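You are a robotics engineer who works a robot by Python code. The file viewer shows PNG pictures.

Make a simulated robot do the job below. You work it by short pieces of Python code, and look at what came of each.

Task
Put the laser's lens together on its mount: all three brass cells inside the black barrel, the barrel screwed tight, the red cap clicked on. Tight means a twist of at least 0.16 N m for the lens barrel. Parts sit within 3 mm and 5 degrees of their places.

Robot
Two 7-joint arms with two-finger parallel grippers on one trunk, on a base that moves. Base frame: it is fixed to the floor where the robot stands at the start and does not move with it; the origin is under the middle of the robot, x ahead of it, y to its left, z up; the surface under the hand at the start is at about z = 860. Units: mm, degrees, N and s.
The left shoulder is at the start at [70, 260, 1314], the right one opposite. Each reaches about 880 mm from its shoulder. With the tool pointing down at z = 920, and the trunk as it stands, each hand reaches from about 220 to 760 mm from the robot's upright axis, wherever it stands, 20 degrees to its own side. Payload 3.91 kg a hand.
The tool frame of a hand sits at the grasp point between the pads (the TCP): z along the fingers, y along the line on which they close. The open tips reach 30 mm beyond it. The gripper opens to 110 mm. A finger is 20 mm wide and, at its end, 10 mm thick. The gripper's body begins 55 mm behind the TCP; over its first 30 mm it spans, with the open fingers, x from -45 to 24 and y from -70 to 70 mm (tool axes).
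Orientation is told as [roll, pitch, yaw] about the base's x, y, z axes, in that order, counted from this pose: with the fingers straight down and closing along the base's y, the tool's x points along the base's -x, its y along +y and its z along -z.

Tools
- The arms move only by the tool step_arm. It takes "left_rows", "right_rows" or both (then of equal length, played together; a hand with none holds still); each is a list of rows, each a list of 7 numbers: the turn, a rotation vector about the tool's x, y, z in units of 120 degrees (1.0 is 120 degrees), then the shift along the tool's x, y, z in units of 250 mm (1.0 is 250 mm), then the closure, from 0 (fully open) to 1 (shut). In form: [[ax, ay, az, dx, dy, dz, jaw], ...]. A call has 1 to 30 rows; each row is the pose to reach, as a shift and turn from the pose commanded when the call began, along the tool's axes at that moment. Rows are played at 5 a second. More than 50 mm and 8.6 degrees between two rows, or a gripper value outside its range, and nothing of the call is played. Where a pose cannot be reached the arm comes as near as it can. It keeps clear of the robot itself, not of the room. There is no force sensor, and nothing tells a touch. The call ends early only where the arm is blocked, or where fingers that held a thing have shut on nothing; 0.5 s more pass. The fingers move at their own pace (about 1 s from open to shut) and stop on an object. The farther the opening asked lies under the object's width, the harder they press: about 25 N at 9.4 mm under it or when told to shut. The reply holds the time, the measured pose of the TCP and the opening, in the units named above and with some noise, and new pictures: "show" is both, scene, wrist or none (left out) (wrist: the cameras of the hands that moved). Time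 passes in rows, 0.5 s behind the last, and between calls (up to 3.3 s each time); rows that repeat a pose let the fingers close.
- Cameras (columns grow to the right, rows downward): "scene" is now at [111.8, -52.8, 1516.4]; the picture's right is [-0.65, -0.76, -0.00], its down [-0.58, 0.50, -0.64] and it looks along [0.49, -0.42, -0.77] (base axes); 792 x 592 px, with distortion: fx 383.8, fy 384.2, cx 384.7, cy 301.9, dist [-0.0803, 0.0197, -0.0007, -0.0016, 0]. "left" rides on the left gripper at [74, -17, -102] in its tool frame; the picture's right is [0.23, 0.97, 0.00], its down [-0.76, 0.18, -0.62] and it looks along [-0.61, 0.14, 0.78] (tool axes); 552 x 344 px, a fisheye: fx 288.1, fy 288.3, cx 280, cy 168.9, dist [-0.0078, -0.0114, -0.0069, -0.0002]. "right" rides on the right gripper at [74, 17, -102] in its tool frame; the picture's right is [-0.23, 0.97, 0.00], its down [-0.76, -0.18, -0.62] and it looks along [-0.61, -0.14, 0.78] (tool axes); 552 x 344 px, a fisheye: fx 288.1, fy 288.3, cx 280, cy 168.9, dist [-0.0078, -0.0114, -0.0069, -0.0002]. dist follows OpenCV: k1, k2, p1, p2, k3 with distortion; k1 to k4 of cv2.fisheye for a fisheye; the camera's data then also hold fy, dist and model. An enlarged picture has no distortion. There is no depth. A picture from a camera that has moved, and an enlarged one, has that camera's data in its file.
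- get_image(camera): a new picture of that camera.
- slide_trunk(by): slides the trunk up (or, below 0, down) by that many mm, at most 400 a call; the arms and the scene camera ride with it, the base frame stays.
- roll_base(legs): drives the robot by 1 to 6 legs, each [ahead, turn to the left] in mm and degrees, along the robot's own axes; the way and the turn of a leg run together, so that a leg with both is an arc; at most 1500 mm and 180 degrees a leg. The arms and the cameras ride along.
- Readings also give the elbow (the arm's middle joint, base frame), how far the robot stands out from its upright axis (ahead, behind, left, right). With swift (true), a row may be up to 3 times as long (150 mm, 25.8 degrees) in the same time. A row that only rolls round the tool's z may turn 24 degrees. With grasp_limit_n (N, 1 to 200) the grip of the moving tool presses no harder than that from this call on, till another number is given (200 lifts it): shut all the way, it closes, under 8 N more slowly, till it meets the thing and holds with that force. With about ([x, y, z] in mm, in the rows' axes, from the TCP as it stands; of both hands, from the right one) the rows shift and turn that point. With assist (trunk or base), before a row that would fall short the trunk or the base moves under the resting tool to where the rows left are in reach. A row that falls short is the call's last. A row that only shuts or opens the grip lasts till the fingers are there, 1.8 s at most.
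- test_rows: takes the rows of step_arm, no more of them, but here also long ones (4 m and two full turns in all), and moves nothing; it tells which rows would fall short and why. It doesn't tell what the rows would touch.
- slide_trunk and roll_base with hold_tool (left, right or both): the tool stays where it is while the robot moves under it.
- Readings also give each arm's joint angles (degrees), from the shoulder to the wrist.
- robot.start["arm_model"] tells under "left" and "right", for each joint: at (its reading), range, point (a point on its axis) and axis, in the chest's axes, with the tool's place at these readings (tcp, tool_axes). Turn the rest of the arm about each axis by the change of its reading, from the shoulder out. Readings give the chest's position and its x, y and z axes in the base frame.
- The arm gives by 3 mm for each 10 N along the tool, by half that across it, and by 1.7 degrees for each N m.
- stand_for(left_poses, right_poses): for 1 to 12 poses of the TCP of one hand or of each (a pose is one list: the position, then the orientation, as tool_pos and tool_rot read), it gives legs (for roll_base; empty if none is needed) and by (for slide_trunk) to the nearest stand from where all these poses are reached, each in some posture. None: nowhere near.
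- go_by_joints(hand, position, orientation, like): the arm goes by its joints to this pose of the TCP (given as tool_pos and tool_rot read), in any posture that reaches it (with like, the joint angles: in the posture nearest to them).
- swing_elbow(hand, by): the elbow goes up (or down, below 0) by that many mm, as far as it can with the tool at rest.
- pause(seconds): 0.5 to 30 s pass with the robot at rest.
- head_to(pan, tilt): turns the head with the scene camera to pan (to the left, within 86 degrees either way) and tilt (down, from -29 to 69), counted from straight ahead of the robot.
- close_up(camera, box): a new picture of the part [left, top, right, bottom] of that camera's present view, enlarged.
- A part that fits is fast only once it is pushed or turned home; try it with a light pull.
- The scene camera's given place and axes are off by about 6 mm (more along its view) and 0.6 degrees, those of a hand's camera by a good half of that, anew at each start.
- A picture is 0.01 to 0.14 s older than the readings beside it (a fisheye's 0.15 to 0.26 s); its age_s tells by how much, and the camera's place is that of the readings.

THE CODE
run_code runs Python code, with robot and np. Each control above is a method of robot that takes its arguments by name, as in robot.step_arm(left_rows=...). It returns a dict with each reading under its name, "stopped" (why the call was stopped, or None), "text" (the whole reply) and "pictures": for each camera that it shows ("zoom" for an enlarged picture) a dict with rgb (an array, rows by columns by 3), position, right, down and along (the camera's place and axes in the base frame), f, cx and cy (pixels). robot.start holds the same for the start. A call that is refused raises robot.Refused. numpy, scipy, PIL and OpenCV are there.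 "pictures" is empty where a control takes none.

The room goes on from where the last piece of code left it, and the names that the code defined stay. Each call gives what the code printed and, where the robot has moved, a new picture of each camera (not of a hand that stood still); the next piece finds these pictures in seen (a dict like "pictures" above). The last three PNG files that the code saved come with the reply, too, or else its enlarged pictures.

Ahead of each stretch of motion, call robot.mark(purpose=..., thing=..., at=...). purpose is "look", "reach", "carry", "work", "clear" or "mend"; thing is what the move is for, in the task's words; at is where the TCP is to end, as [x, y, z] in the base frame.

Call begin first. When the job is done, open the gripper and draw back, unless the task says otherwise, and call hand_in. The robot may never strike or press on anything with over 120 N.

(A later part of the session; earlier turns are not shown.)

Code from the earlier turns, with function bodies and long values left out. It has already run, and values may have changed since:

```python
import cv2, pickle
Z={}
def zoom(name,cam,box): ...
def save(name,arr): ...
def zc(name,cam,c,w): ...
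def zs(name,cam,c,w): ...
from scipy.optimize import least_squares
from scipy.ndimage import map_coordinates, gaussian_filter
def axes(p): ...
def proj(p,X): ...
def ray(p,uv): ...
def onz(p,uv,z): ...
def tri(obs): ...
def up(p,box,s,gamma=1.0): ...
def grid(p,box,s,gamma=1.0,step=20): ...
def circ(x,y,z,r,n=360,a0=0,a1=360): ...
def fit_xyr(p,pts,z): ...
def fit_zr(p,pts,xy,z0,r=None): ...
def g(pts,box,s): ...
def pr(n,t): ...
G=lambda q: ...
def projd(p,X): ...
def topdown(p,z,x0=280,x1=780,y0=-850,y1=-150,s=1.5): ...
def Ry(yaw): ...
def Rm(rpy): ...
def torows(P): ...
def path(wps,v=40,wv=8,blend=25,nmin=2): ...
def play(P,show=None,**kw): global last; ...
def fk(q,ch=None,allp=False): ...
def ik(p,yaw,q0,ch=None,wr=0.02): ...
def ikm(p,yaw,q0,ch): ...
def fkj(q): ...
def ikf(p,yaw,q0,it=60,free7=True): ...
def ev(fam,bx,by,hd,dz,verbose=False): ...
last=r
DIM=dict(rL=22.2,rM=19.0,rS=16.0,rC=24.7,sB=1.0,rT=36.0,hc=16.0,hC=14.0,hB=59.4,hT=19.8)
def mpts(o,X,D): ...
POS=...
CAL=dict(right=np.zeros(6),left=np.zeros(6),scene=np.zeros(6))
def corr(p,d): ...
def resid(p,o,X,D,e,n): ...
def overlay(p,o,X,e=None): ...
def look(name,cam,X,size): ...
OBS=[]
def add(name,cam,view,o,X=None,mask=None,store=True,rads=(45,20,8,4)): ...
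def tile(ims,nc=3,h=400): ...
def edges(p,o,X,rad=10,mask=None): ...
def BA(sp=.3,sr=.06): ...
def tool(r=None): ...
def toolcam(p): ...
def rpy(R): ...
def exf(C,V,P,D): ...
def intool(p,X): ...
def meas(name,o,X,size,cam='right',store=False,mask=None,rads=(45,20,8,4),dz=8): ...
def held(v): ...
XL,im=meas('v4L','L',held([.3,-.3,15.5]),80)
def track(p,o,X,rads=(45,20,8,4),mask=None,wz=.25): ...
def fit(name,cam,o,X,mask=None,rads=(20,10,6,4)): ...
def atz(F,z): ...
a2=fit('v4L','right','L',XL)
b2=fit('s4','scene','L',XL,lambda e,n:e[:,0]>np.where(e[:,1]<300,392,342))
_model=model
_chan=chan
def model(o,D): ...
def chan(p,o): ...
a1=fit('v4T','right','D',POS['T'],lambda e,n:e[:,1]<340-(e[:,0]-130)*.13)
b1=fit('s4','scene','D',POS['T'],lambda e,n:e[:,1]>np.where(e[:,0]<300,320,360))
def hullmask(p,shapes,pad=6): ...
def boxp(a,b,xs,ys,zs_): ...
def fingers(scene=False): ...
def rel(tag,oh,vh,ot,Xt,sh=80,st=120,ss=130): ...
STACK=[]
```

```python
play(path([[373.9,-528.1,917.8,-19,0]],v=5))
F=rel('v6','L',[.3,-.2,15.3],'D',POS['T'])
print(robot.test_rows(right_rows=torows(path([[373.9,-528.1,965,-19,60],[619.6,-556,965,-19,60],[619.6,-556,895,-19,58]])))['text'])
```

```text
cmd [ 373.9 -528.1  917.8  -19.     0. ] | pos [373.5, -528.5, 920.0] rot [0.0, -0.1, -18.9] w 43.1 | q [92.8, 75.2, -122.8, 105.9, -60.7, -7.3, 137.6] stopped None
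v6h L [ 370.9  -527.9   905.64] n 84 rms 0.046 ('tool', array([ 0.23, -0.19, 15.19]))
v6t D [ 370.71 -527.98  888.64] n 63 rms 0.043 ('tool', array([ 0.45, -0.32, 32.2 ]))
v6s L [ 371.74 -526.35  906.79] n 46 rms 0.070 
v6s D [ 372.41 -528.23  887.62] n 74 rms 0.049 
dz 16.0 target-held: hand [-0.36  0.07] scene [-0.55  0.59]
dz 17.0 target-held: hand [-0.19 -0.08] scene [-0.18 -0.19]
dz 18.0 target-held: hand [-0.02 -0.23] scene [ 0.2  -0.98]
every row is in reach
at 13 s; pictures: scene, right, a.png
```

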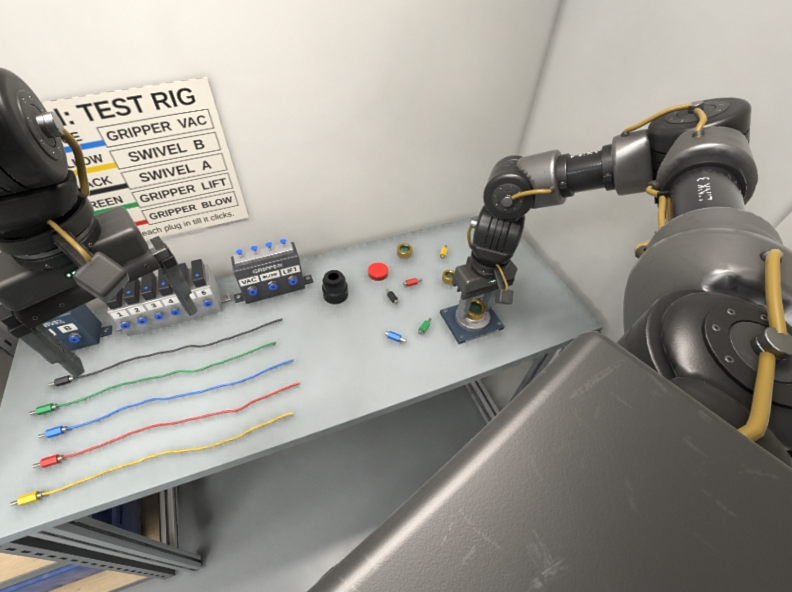

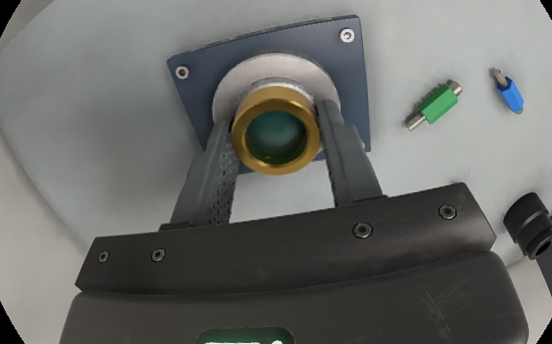

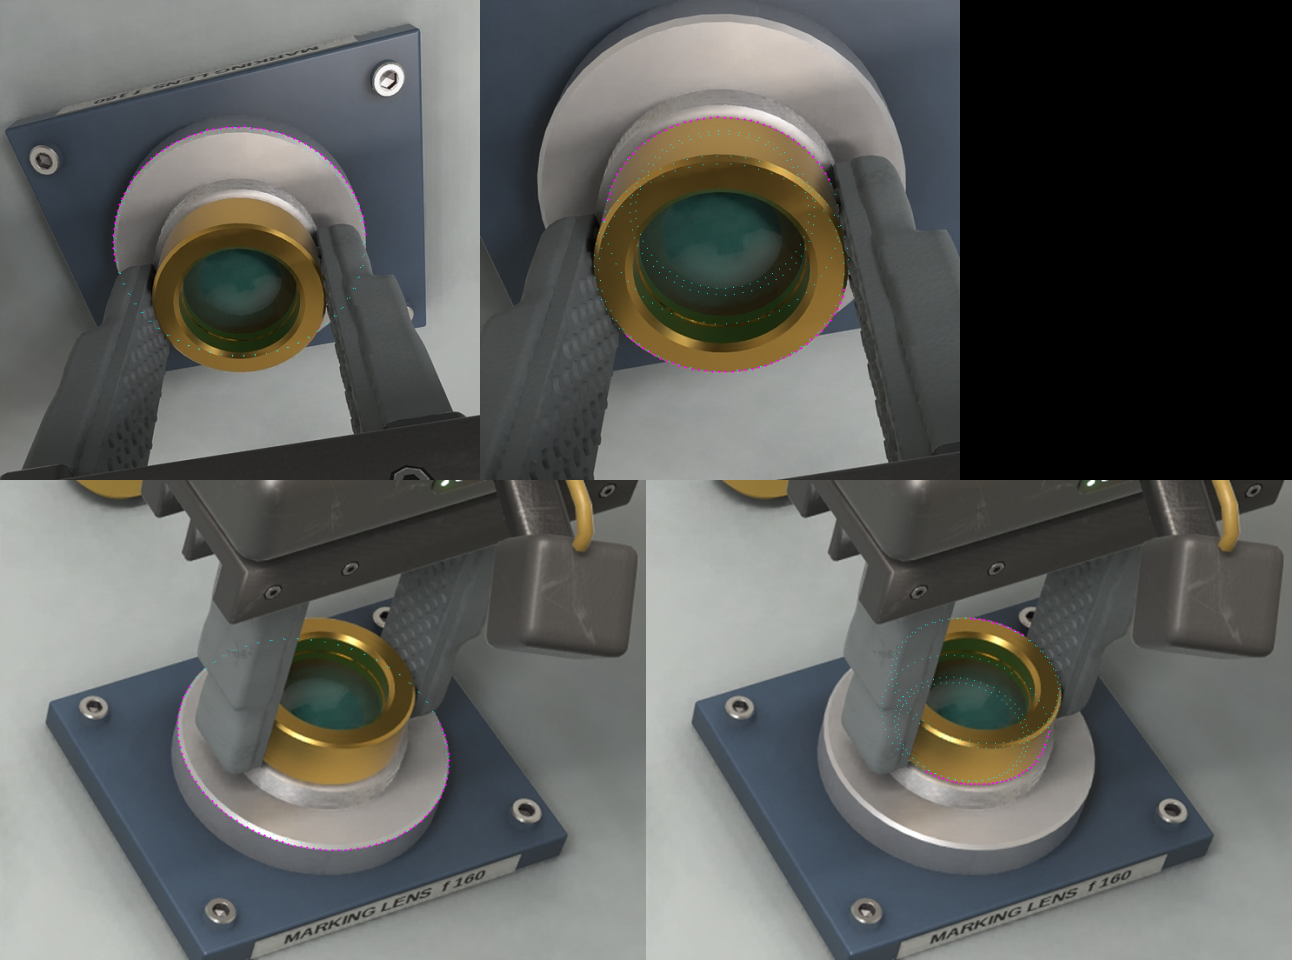

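```python
look('w','scene',np.array([372,-528,1070.]),420);p=corr(Z['w'],CAL['scene']);a=p['rgb'].copy()
for z in (980,1020,1060,1100,1140,1180):
    for u in proj(p,circ(372,-528,z,72,90)): cv2.circle(a,(int(u[0]),int(u[1])),1,(255,0,0),-1)
save('a',a)
look('w2','scene',np.array([372,-528,890.]),60);save('b',Z['w2']['rgb'])
p=corr(Z['rM'],CAL['right']);W0=onz(p,(0,469),859);W1=onz(p,(551,517),859);print(W0,W1)
u=(W1-W0)/np.linalg.norm(W1-W0);print('M to wall',np.cross(u,POS['M']-W0)[2],'B',np.cross(u,POS['B']-W0)[2])
```

```text
[ 668.08 -648.91  859.  ] [ 718.46 -503.62  859.  ]
M to wall 76.21888217997862 B 143.84529549351876
at 13 s; pictures: a.png, b.png
```

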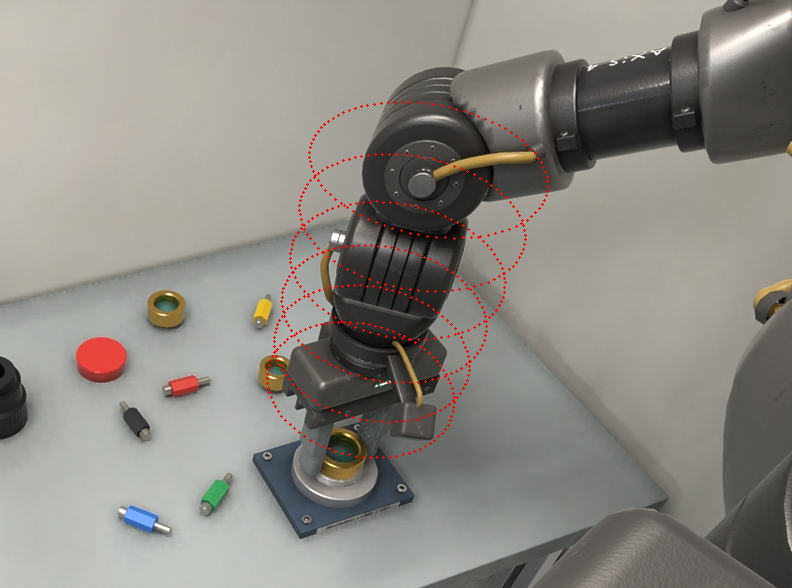

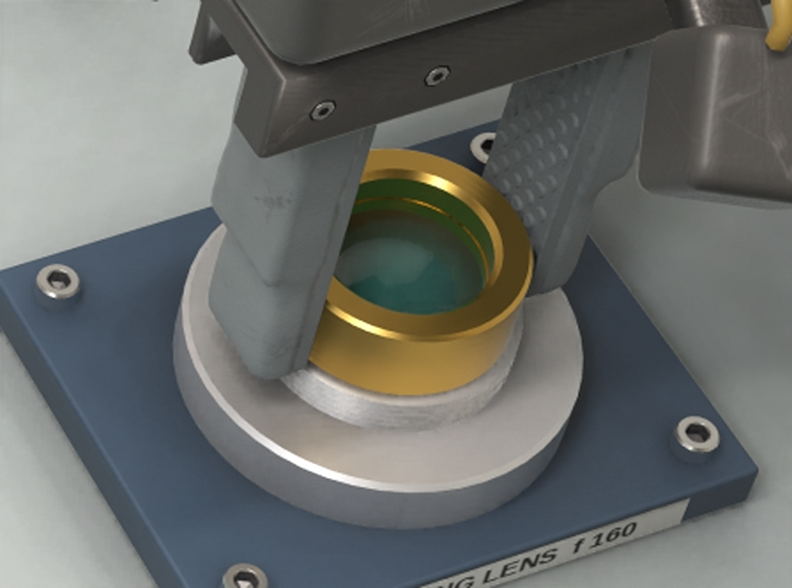

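```python
robot.mark(purpose='clear',thing='large brass cell',at=[373.9,-528.1,919.5])
play([[373.9,-528.1,919.5,-19,0],[373.9,-528.1,919.5,-19,60]])
robot.mark(purpose='reach',thing='middle brass cell',at=[619.6,-556,896])
play(path([[373.9,-528.1,962,-19,60],[619.6,-556,955,-19,58],[619.6,-556,922,-19,58]],blend=28))
def seek(tag,o,size=80,store=False):
    look(tag,'right',POS[o]-[0,0,30 if o=='B' else 8],size)
    f=fit(tag,'right',o,POS[o],hullmask(corr(Z[tag],CAL['right']),fingers(),3),rads=(30,15,6,4));save('a',f['im'])
    a,b=toolcam(Z[tag]);print('tool',a,rpy(b));f['d']=f['X']-a
    if store: OBS.append(dict(name=tag,cam='right',view=tag,o=o,e=f['e'],n=f['n']))
    return f
f=seek('v7','M',store=True)
```

```text
cmd [ 373.9 -528.1  919.5  -19.    60. ] | pos [374.0, -528.8, 919.5] rot [0.0, -0.1, -18.9] w 60.0 | q [92.8, 75.2, -122.7, 106.0, -60.7, -7.3, 137.6] stopped None
cmd [ 619.6 -556.   922.   -19.    58. ] | pos [619.7, -555.1, 922.0] rot [0.1, -0.3, -19.0] w 56.9 | q [82.3, 30.2, -136.2, 23.8, -56.8, 40.5, 118.1] stopped None
v7 M [ 618.41 -555.53  880.29] n 116 rms 0.067 ('tool', array([ 0.  ,  0.23, 42.01]))
tool [ 618.18 -555.74  922.3 ] [  0.05  -0.21 -18.99]
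at 16 s; pictures: scene, right, a.png
```

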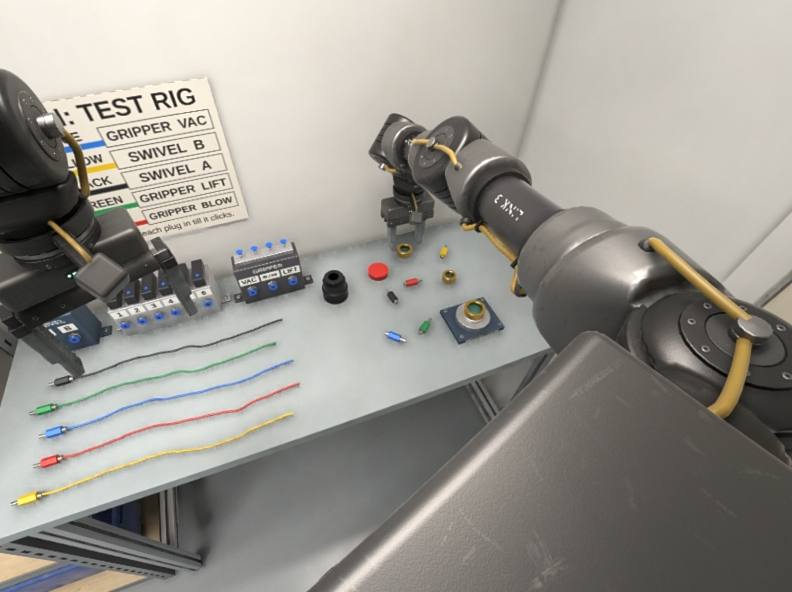

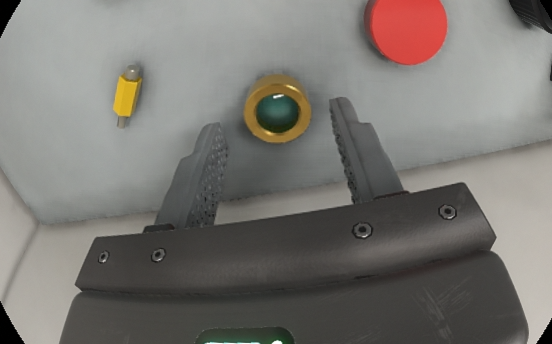

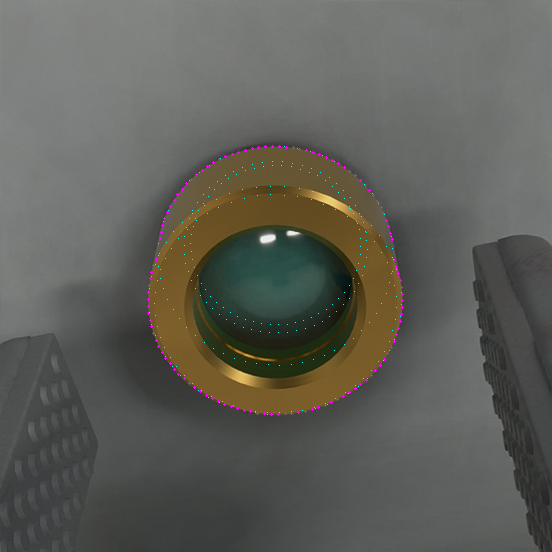

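```python
f=seek('v7C','C',store=True)
look('s7','scene',POS['T']+[0,0,8],100);POS['L2']=POS['T']+[0,0,16.8]
g1=fit('s7','scene','L',POS['L2']);g2=fit('s7','scene','D',POS['T'],hullmask(g1['p'],[mpts('L',g1['X'],DIM)],8));print(atz(g1,887.4+16.8),atz(g2,887.4))
play(list(path([[619.8,-555.8,896,-19,50]],v=15))+[[619.8,-555.8,896,-19,0]])
f=seek('v8','M')
```

```text
v7C C [ 610.17 -463.68  871.62] n 110 rms 0.069 ('tool', array([37.72, 84.4 , 50.61]))
tool [ 618.18 -555.74  922.3 ] [  0.05  -0.21 -18.99]
s7 L [ 372.55 -527.68  904.11] n 116 rms 0.054 
s7 D [ 372.32 -527.69  887.86] n 90 rms 0.059 
[ 372.52 -527.62] [ 372.49 -528.01]
cmd [ 619.8 -555.8  896.   -19.     0. ] | pos [619.8, -556.6, 894.5] rot [0.0, -0.1, -18.9] w 37.4 | q [78.0, 27.8, -141.8, 19.0, -49.9, 46.4, 123.1] stopped None
v8 M [ 618.4  -554.61  881.09] n 81 rms 0.042 ('tool', array([ 0.86, -0.16, 14.99]))
tool [ 619.26 -554.75  896.08] [  0.03  -0.03 -18.88]
at 19 s; pictures: scene, right, a.png
```

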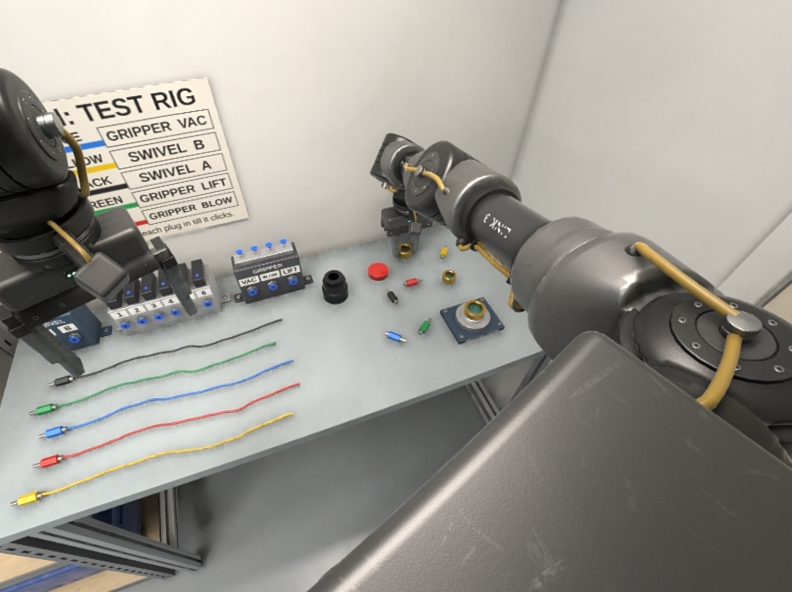

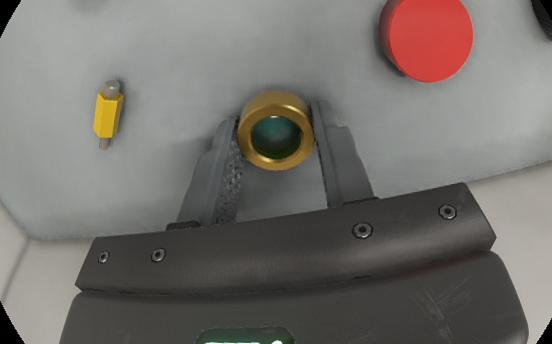

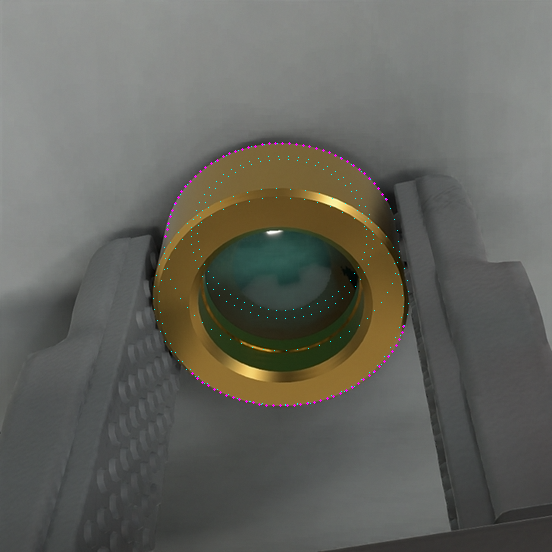

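```python
robot.mark(purpose='carry',thing='middle brass cell',at=[374,-528.3,936])
play(path([[619.8,-555.8,950,-19,0],[374,-528.3,975,-19,0],[374,-528.3,946,-19,0]],blend=30))
STACK=[mpts('L',POS['L2']+[-1.5,0,1],DIM)]
F=rel('v9','M',[.86,-.16,15.0],'D',POS['T'])
def lower(tag,oh,F,ol,Xl):
    H=[mpts(oh,F[1]['X'],DIM)]
    c=fit(tag+'h','right',ol,Xl,hullmask(F[1]['p'],fingers()+H,6),rads=(8,5,4));print('lower - held (hand)',atz(c,Xl[2])-F[1]['X'][:2]);return c
c=lower('v9','M',F,'L',F[0]['X']+[0,0,17])
```

```text
cmd [ 374.  -528.3  946.   -19.     0. ] | pos [375.0, -528.6, 945.2] rot [0.0, 0.1, -19.1] w 37.4 | q [89.5, 77.4, -112.2, 107.7, -68.5, -6.8, 138.0] stopped None
v9h M [ 371.07 -529.14  930.32] n 62 rms 0.029 ('tool', array([ 0.99, -0.2 , 15.09]))
v9t D [ 370.45 -528.92  887.98] n 75 rms 0.043 ('tool', array([ 1.53, -0.05, 57.44]))
v9s M [ 370.34 -523.83  935.68] n 35 rms 0.075 
v9s D [ 371.95 -527.57  888.53] n 83 rms 0.052 
dz 41.3 target-held: hand [-0.75  0.36] scene [-0.66  1.12]
dz 42.3 target-held: hand [-0.62  0.22] scene [-0.27  0.31]
dz 43.3 target-held: hand [-0.49  0.09] scene [ 0.12 -0.5 ]
v9h L [ 370.63 -528.87  904.43] n 55 rms 0.059 ('tool', array([ 1.42,  0.  , 40.99]))
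lower - held (hand) [-0.54  0.39]
at 22 s; pictures: scene, right, a.png
```

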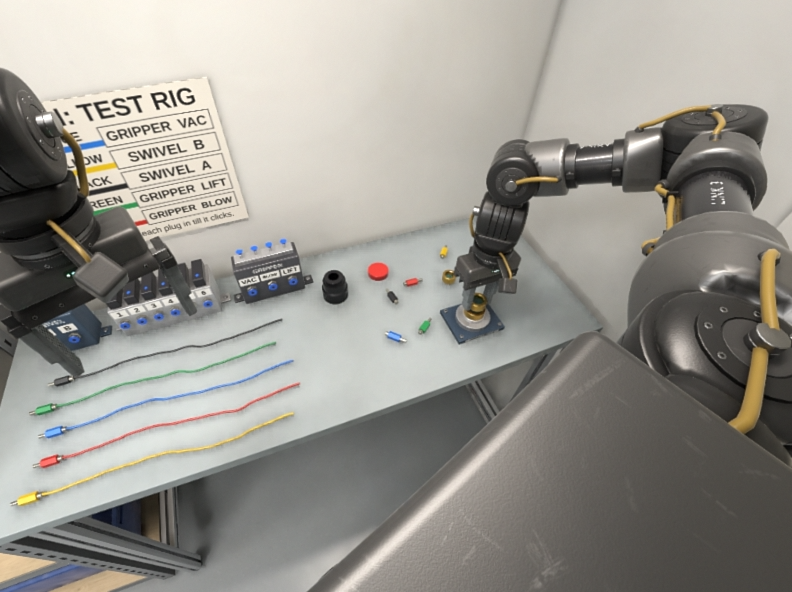

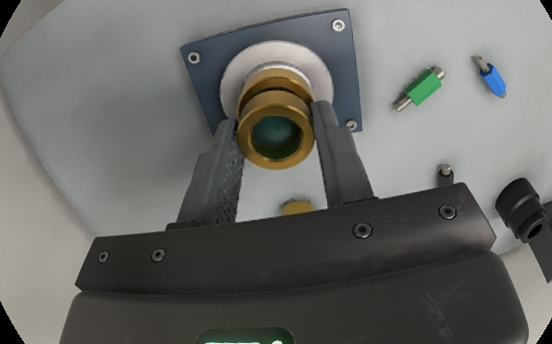

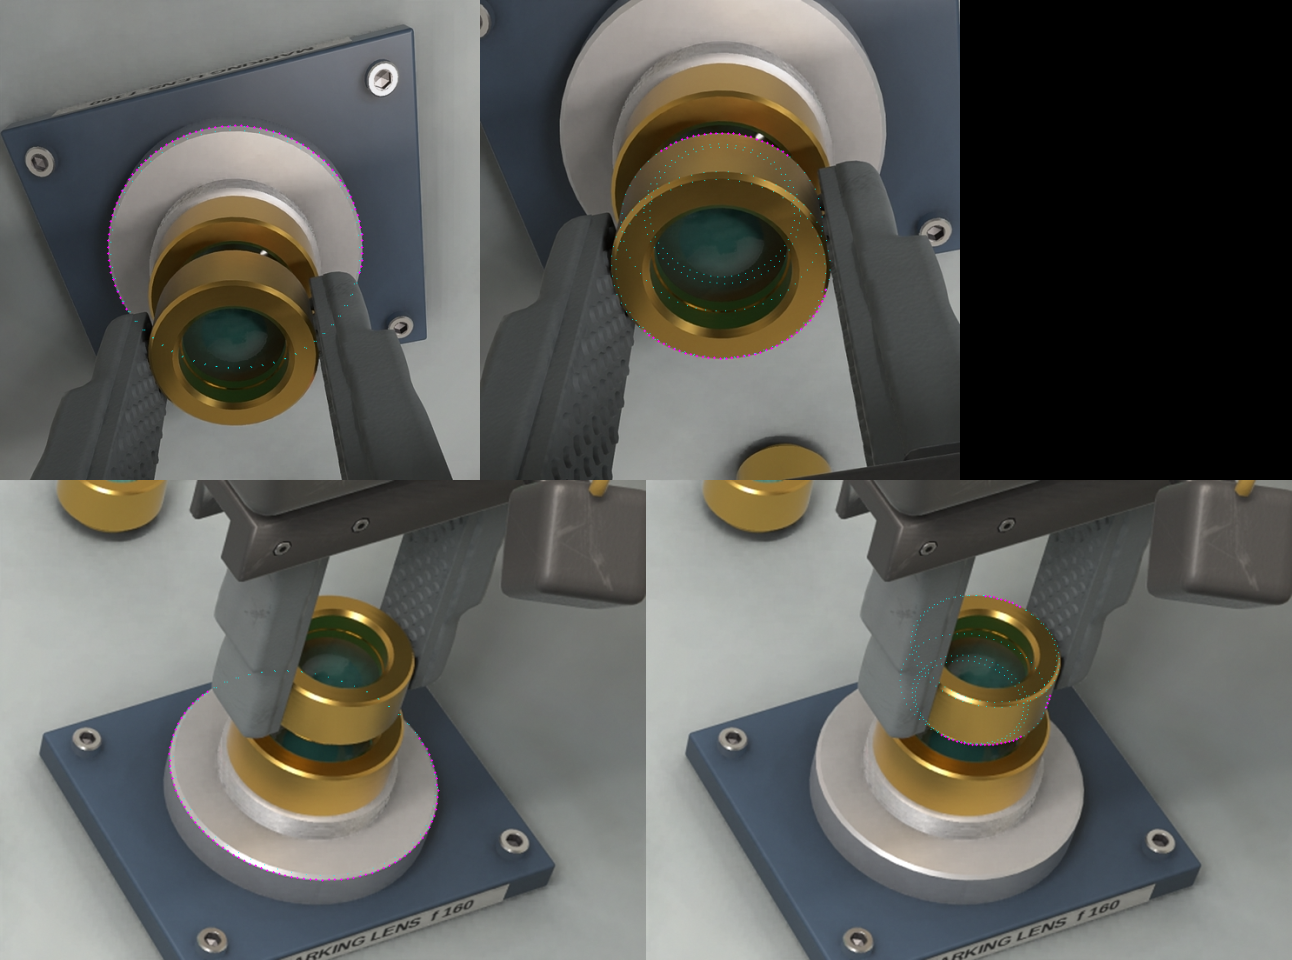

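```python
play(path([[373.5,-528.0,943.5,-19,0],[373.5,-528.0,934.8,-19,0]],v=5,blend=1))
F=rel('v10','M',[.99,-.2,15.1],'D',POS['T'])
look('w2','scene',np.array([372,-528,903.]),60);save('b',Z['w2']['rgb'])
```

```text
cmd [ 373.5 -528.   934.8  -19.     0. ] | pos [373.5, -527.2, 936.4] rot [0.0, 0.0, -19.1] w 37.4 | q [88.0, 77.0, -112.5, 107.0, -66.7, -7.4, 137.6] stopped None
v10h M [ 365.95 -525.64  929.7 ] n 55 rms 0.115 ('tool', array([6.81, 0.42, 7.49]))
v10t D [ 371.92 -528.12  889.04] n 72 rms 0.045 ('tool', array([ 0.43,  0.06, 48.15]))
v10s M [ 355.58 -501.28  953.97] n 36 rms 0.118 
v10s D [ 372.16 -527.89  887.98] n 82 rms 0.060 
dz 39.7 target-held: hand [ 5.83 -2.35] scene [ 6.28 -5.63]
dz 40.7 target-held: hand [ 5.99 -2.47] scene [ 6.67 -6.42]
dz 41.7 target-held: hand [ 6.15 -2.6 ] scene [ 7.06 -7.22]
at 24 s; pictures: scene, right, a.png, b.png
```

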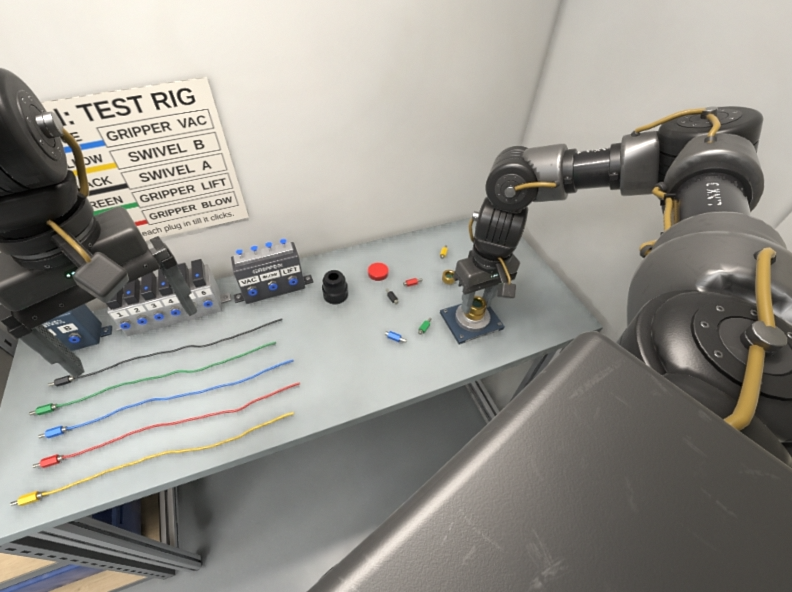

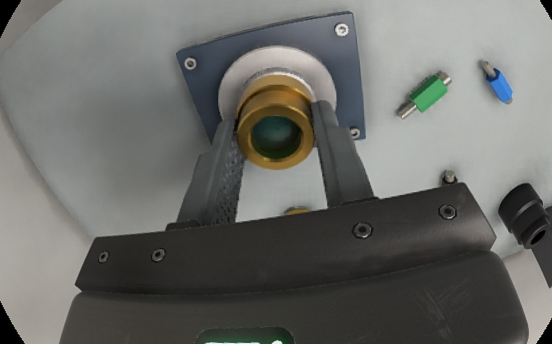

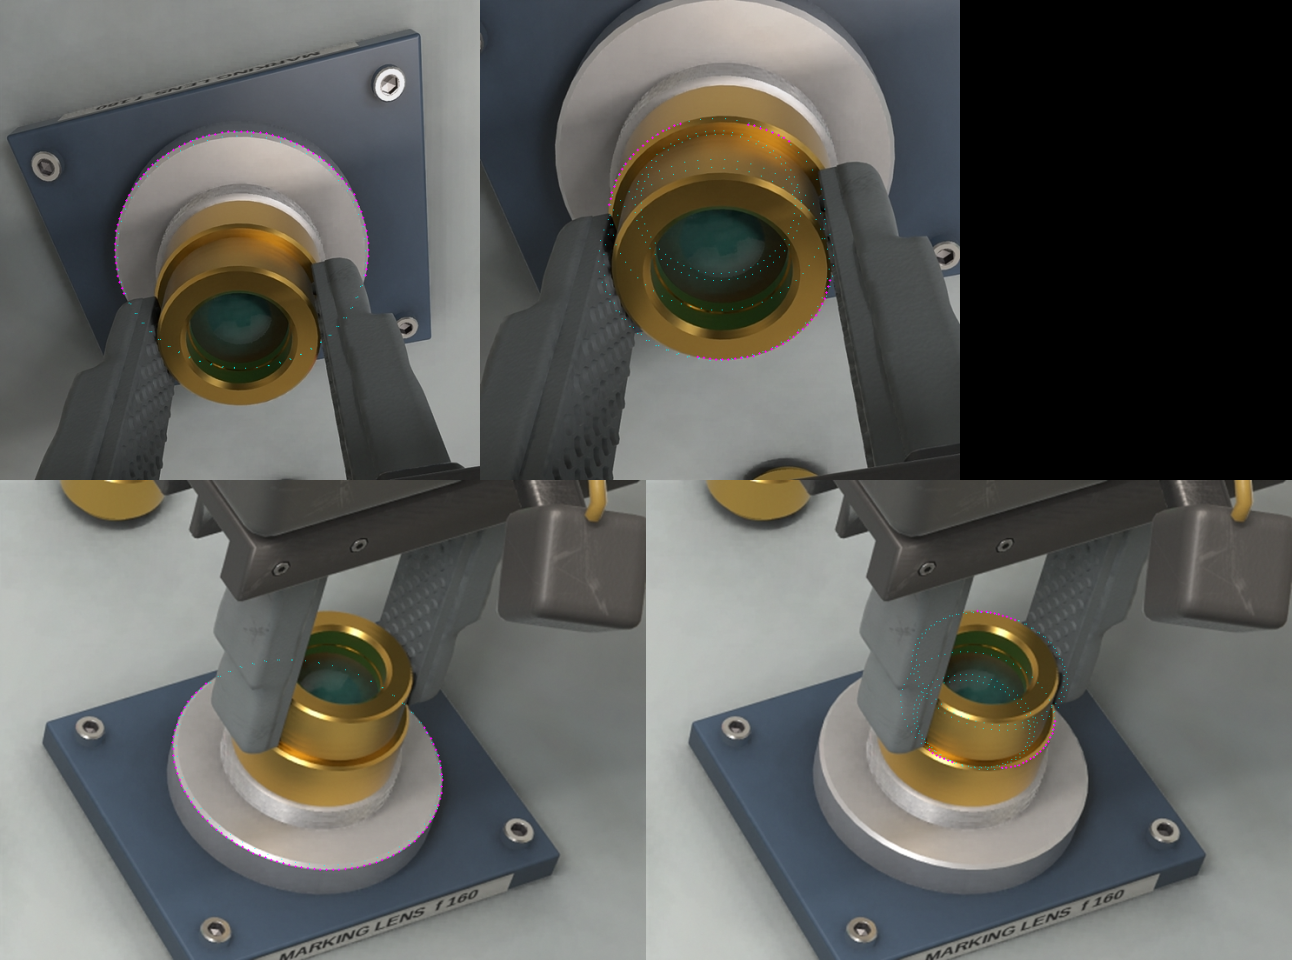

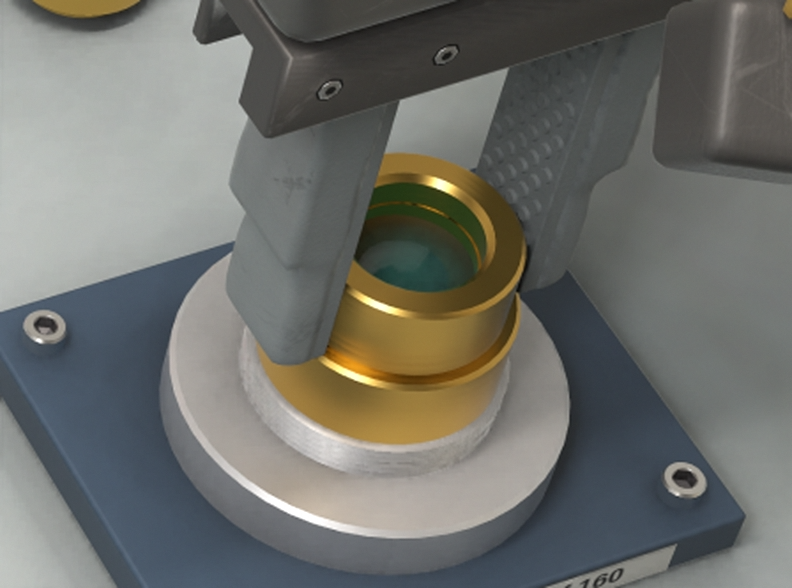

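```python
robot.mark(purpose='clear',thing='middle brass cell',at=[373.5,-528,936])
play([[373.5,-528,936,-19,0],[373.5,-528,936,-19,54]])
robot.mark(purpose='reach',thing='small brass cell',at=[487.5,-576,896.5])
play(path([[373.5,-528,978,-19,54],[487.5,-576,965,-19,54],[487.5,-576,922,-19,54]],blend=26))
f=seek('v11','S',store=True)
look('s11','scene',POS['T']+[0,0,15],80);save('b',Z['s11']['rgb'])
```

```text
cmd [ 373.5 -528.   936.   -19.    54. ] | pos [373.0, -526.9, 936.0] rot [0.0, 0.0, -19.1] w 54.2 | q [88.0, 77.1, -112.6, 107.1, -66.6, -7.5, 137.6] stopped None
cmd [ 487.5 -576.   922.   -19.    54. ] | pos [486.8, -575.4, 922.1] rot [0.0, 0.0, -19.1] w 54.2 | q [86.1, 61.6, -113.3, 73.9, -63.7, 5.4, 123.0] stopped None
v11 S [ 486.81 -575.41  881.29] n 116 rms 0.063 ('tool', array([-0.3 , -0.21, 42.06]))
tool [ 486.65 -575.04  923.35] [ -0.12   0.03 -19.05]
at 26 s; pictures: scene, right, a.png, b.png
```

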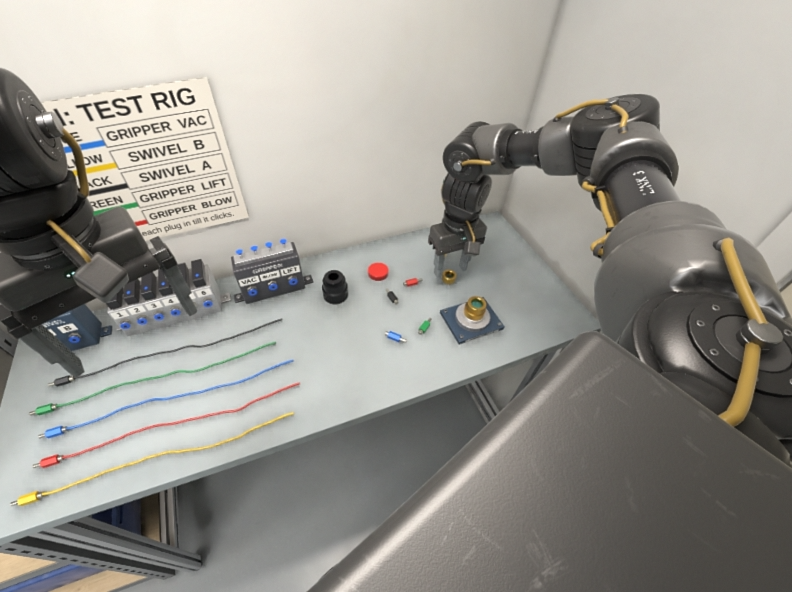

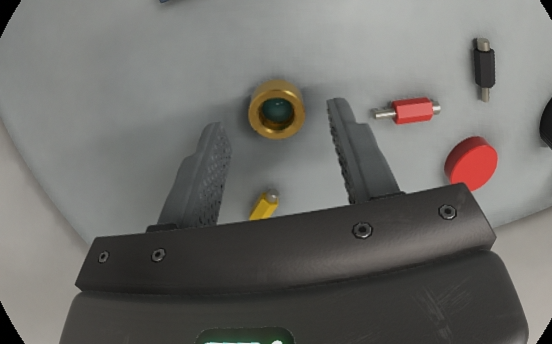

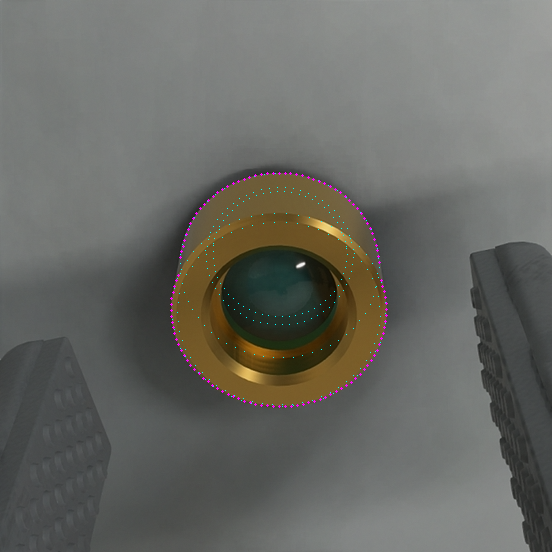

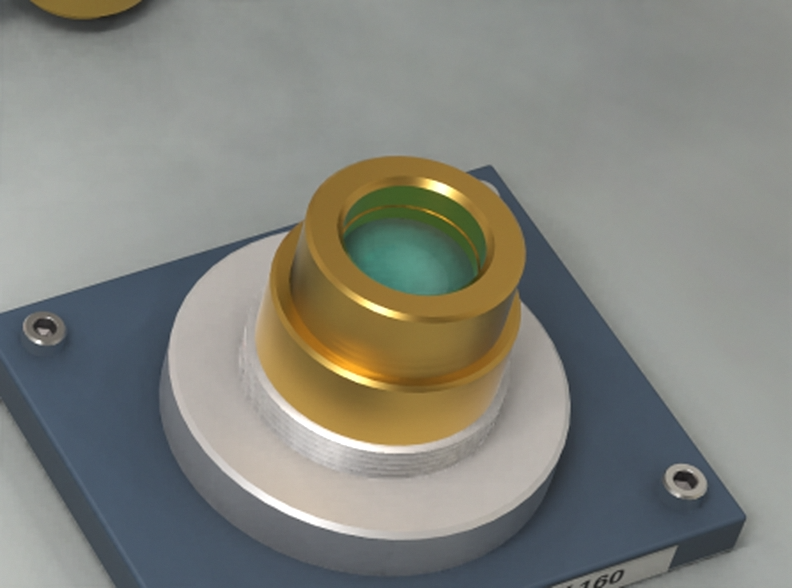

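```python
play(list(path([[487.7,-576.2,896,-19,45]],v=15))+[[487.7,-576.2,896,-19,0]])
f=seek('v12','S');vS=intool(Z['v12'],f['X'])
```

```text
cmd [ 487.7 -576.2  896.   -19.     0. ] | pos [487.5, -575.5, 896.8] rot [0.1, 0.2, -19.1] w 31.4 | q [82.4, 60.1, -113.1, 71.0, -60.6, 5.8, 122.1] stopped None
v12 S [ 485.77 -576.57  880.76] n 76 rms 0.040 ('tool', array([-0.29, -0.16, 16.07]))
tool [ 485.58 -576.37  896.84] [  0.13   0.14 -18.96]
at 29 s; pictures: scene, right, a.png
```

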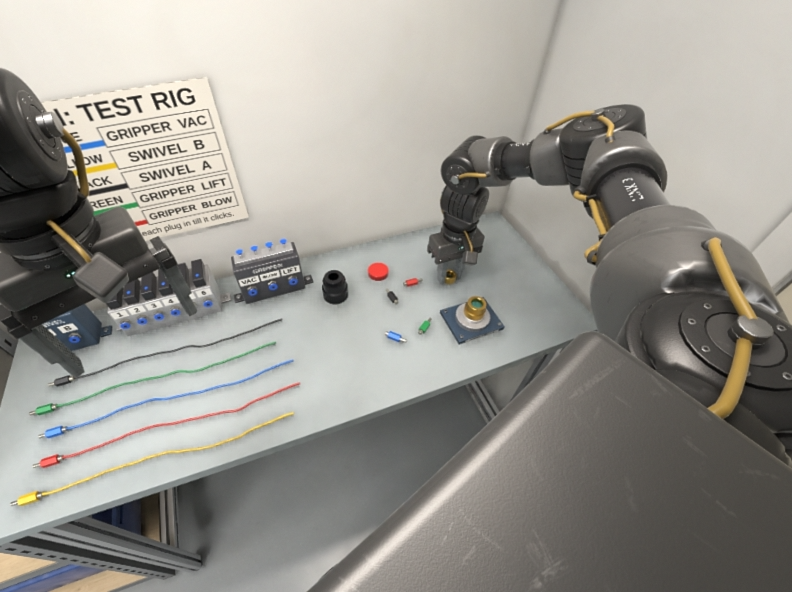

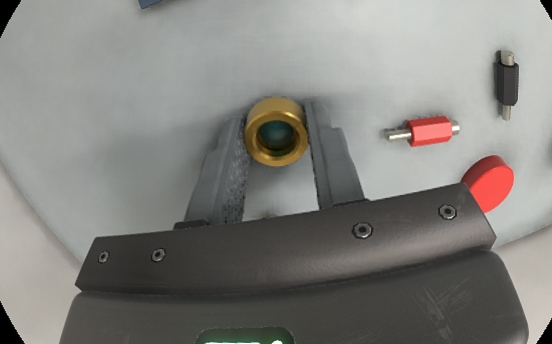

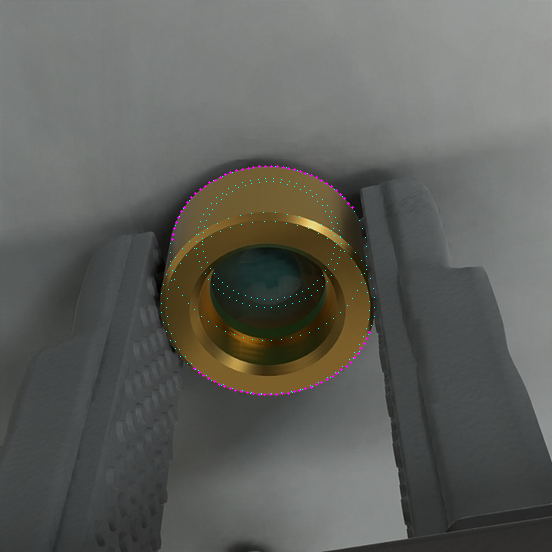

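```python
robot.mark(purpose='carry',thing='small brass cell',at=[372.5,-527.7,953.5])
P=path([[487.7,-576.2,978,-19,0],[372.5,-527.7,988,-19,0],[372.5,-527.7,963.5,-19,0]],blend=28)
t=robot.test_rows(right_rows=torows(P))['text'];print(t)
if 'every row' in t:
    play(P)
    STACK=[mpts('L',POS['L2']+[-1.5,0,1],DIM),mpts('M',POS['L2']+[-1.5,0,17],DIM)]
    F=rel('v13','S',vS,'D',POS['T'])
```

```text
every row is in reach
cmd [ 372.5 -527.7  963.5  -19.     0. ] | pos [373.0, -527.8, 963.9] rot [0.1, 0.2, -19.1] w 31.4 | q [92.5, 78.4, -111.7, 109.5, -71.6, -5.7, 139.1] stopped None
v13h S [ 372.26 -528.45  949.69] n 60 rms 0.033 ('tool', array([-0.26, -0.21, 16.1 ]))
v13t D [ 372.8  -528.52  889.04] n 81 rms 0.037 ('tool', array([-0.91, -0.17, 76.76]))
v13s S [ 370.   -523.46  953.39] n 33 rms 0.087 
v13s D [ 372.16 -527.67  888.45] n 88 rms 0.052 
dz 59.7 target-held: hand [0.41 0.06] scene [-0.04  0.28]
dz 60.7 target-held: hand [ 0.55 -0.06] scene [ 0.36 -0.55]
dz 61.7 target-held: hand [ 0.69 -0.19] scene [ 0.77 -1.38]
at 31 s; pictures: scene, right, a.png
```

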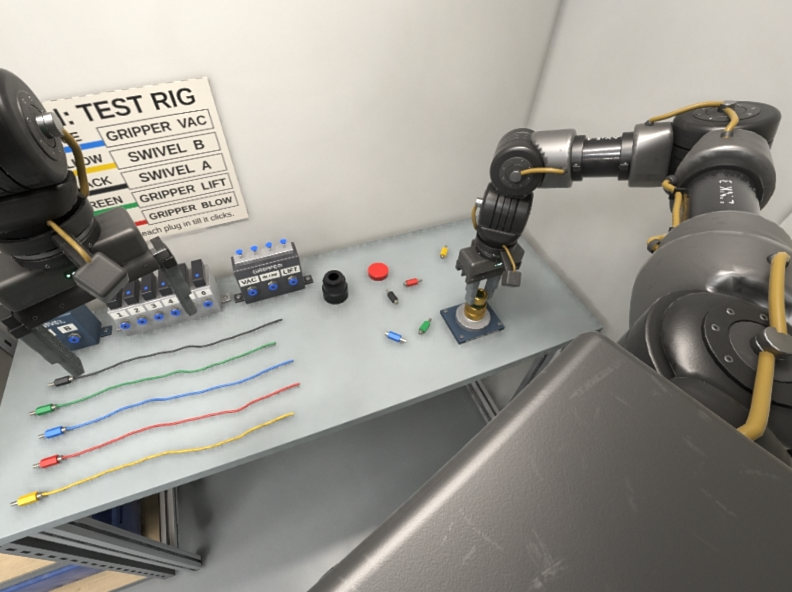

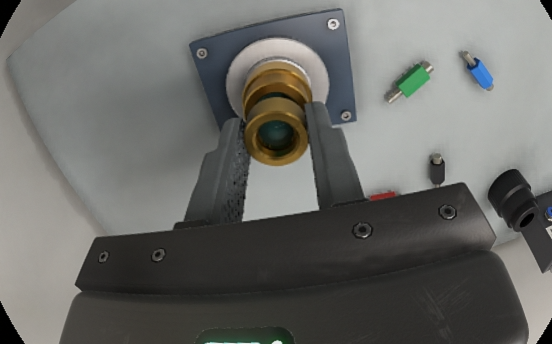

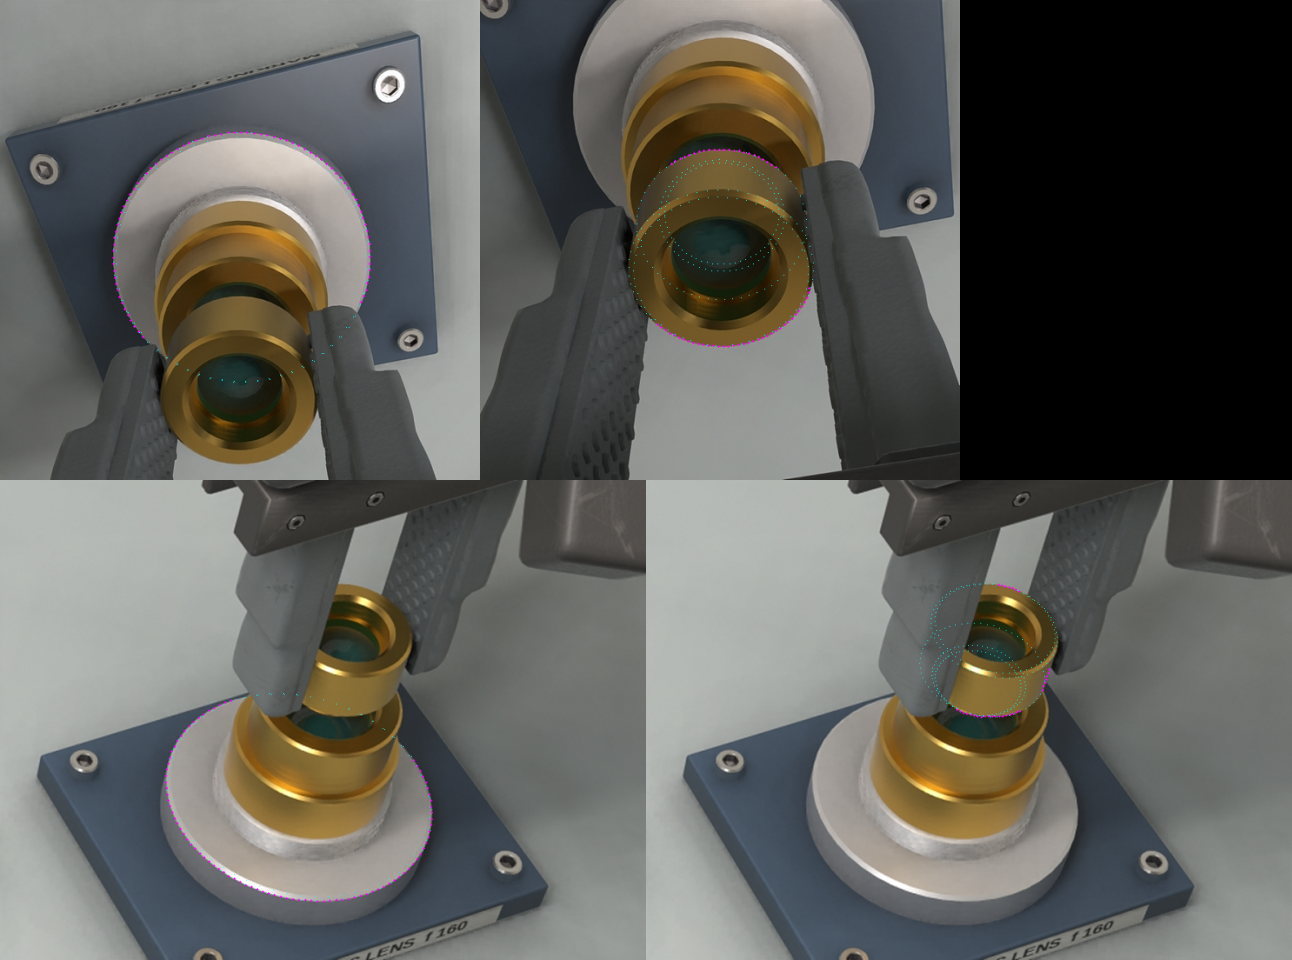

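```python
play(path([[372.95,-527.8,961,-19,0],[372.95,-527.8,951,-19,0]],v=5,blend=1))
def disc(tag,extra=[]):
    look(tag,'right',POS['T']-[0,0,8],120);return fit(tag,'right','D',POS['T'],hullmask(corr(Z[tag],CAL['right']),fingers()+STACK+extra,6))
STACK.append(mpts('S',POS['L2']+[-1.5,0,33],DIM))
f=disc('v14');print('dz',intool(Z['v14'],f['X'])[2]-vS[2]);save('a',f['im'])
look('w2','scene',np.array([372,-528,910.]),60);save('b',Z['w2']['rgb'])
look('w3','scene',np.array([700,-270,900.]),260);save('c',Z['w3']['rgb'])
```

```text
cmd [ 372.95 -527.8   951.    -19.      0.  ] | pos [374.9, -528.1, 951.7] rot [0.1, 0.1, -19.1] w 31.4 | q [90.7, 77.8, -112.2, 108.5, -69.5, -6.4, 138.5] stopped None
v14 D [ 372.3  -528.34  887.75] n 78 rms 0.043 ('tool', array([-0.41, -0.36, 65.  ]))
dz 48.92404705116799
at 32 s; pictures: scene, right, a.png, b.png, c.png
```

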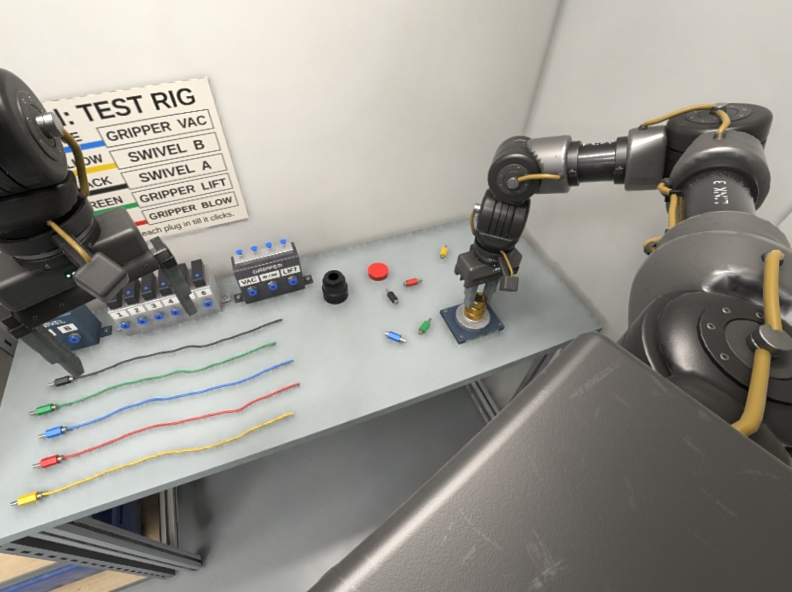

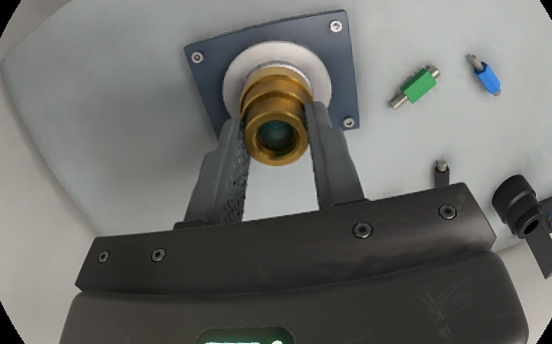

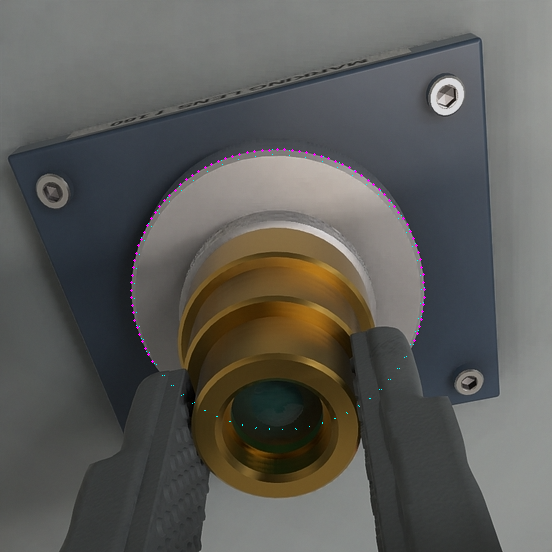

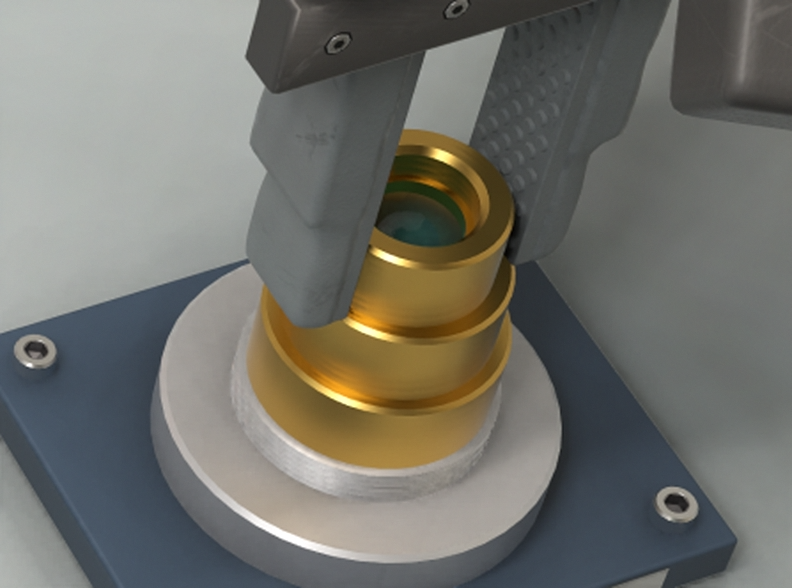

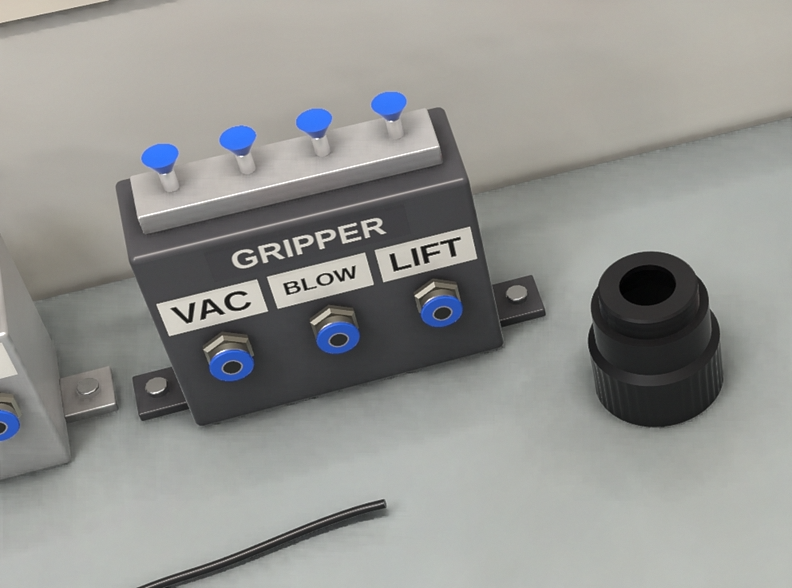

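```python
robot.mark(purpose='clear',thing='small brass cell',at=[372.95,-527.8,952])
play([[372.95,-527.8,952,-19,0],[372.95,-527.8,952,-19,50]])
robot.mark(purpose='reach',thing='black barrel',at=[620.7,-346.7,896])
P=path([[372.95,-527.8,995,-19,56],[620.7,-346.7,992,110,78],[620.7,-346.7,955,110,78]],blend=26,wv=8.3)
t=robot.test_rows(right_rows=torows(P))['text'];print(len(P),t)
if 'every row' in t:
    play(P);f=seek('v15','B',110,store=True)
    look('s15','scene',POS['T']+[0,0,22],85);save('b',Z['s15']['rgb'])
```

```text
cmd [ 372.95 -527.8   952.    -19.     50.  ] | pos [375.1, -528.5, 951.3] rot [0.1, 0.1, -19.1] w 50.3 | q [90.6, 77.8, -112.2, 108.4, -69.4, -6.4, 138.4] stopped None
20 every row is in reach
cmd [ 620.7 -346.7  955.   110.    78. ] | pos [619.8, -348.0, 954.4] rot [0.3, -0.1, 110.1] w 76.6 | q [92.7, 28.8, -122.0, 65.5, -62.8, 14.7, 19.5] stopped None
v15 B [ 619.26 -346.79  920.64] n 111 rms 0.062 ('tool', array([-3.21,  0.28, 35.81]))
tool [ 620.78 -349.73  956.45] [  0.23  -0.13 109.83]
at 38 s; pictures: scene, right, a.png, b.png
```

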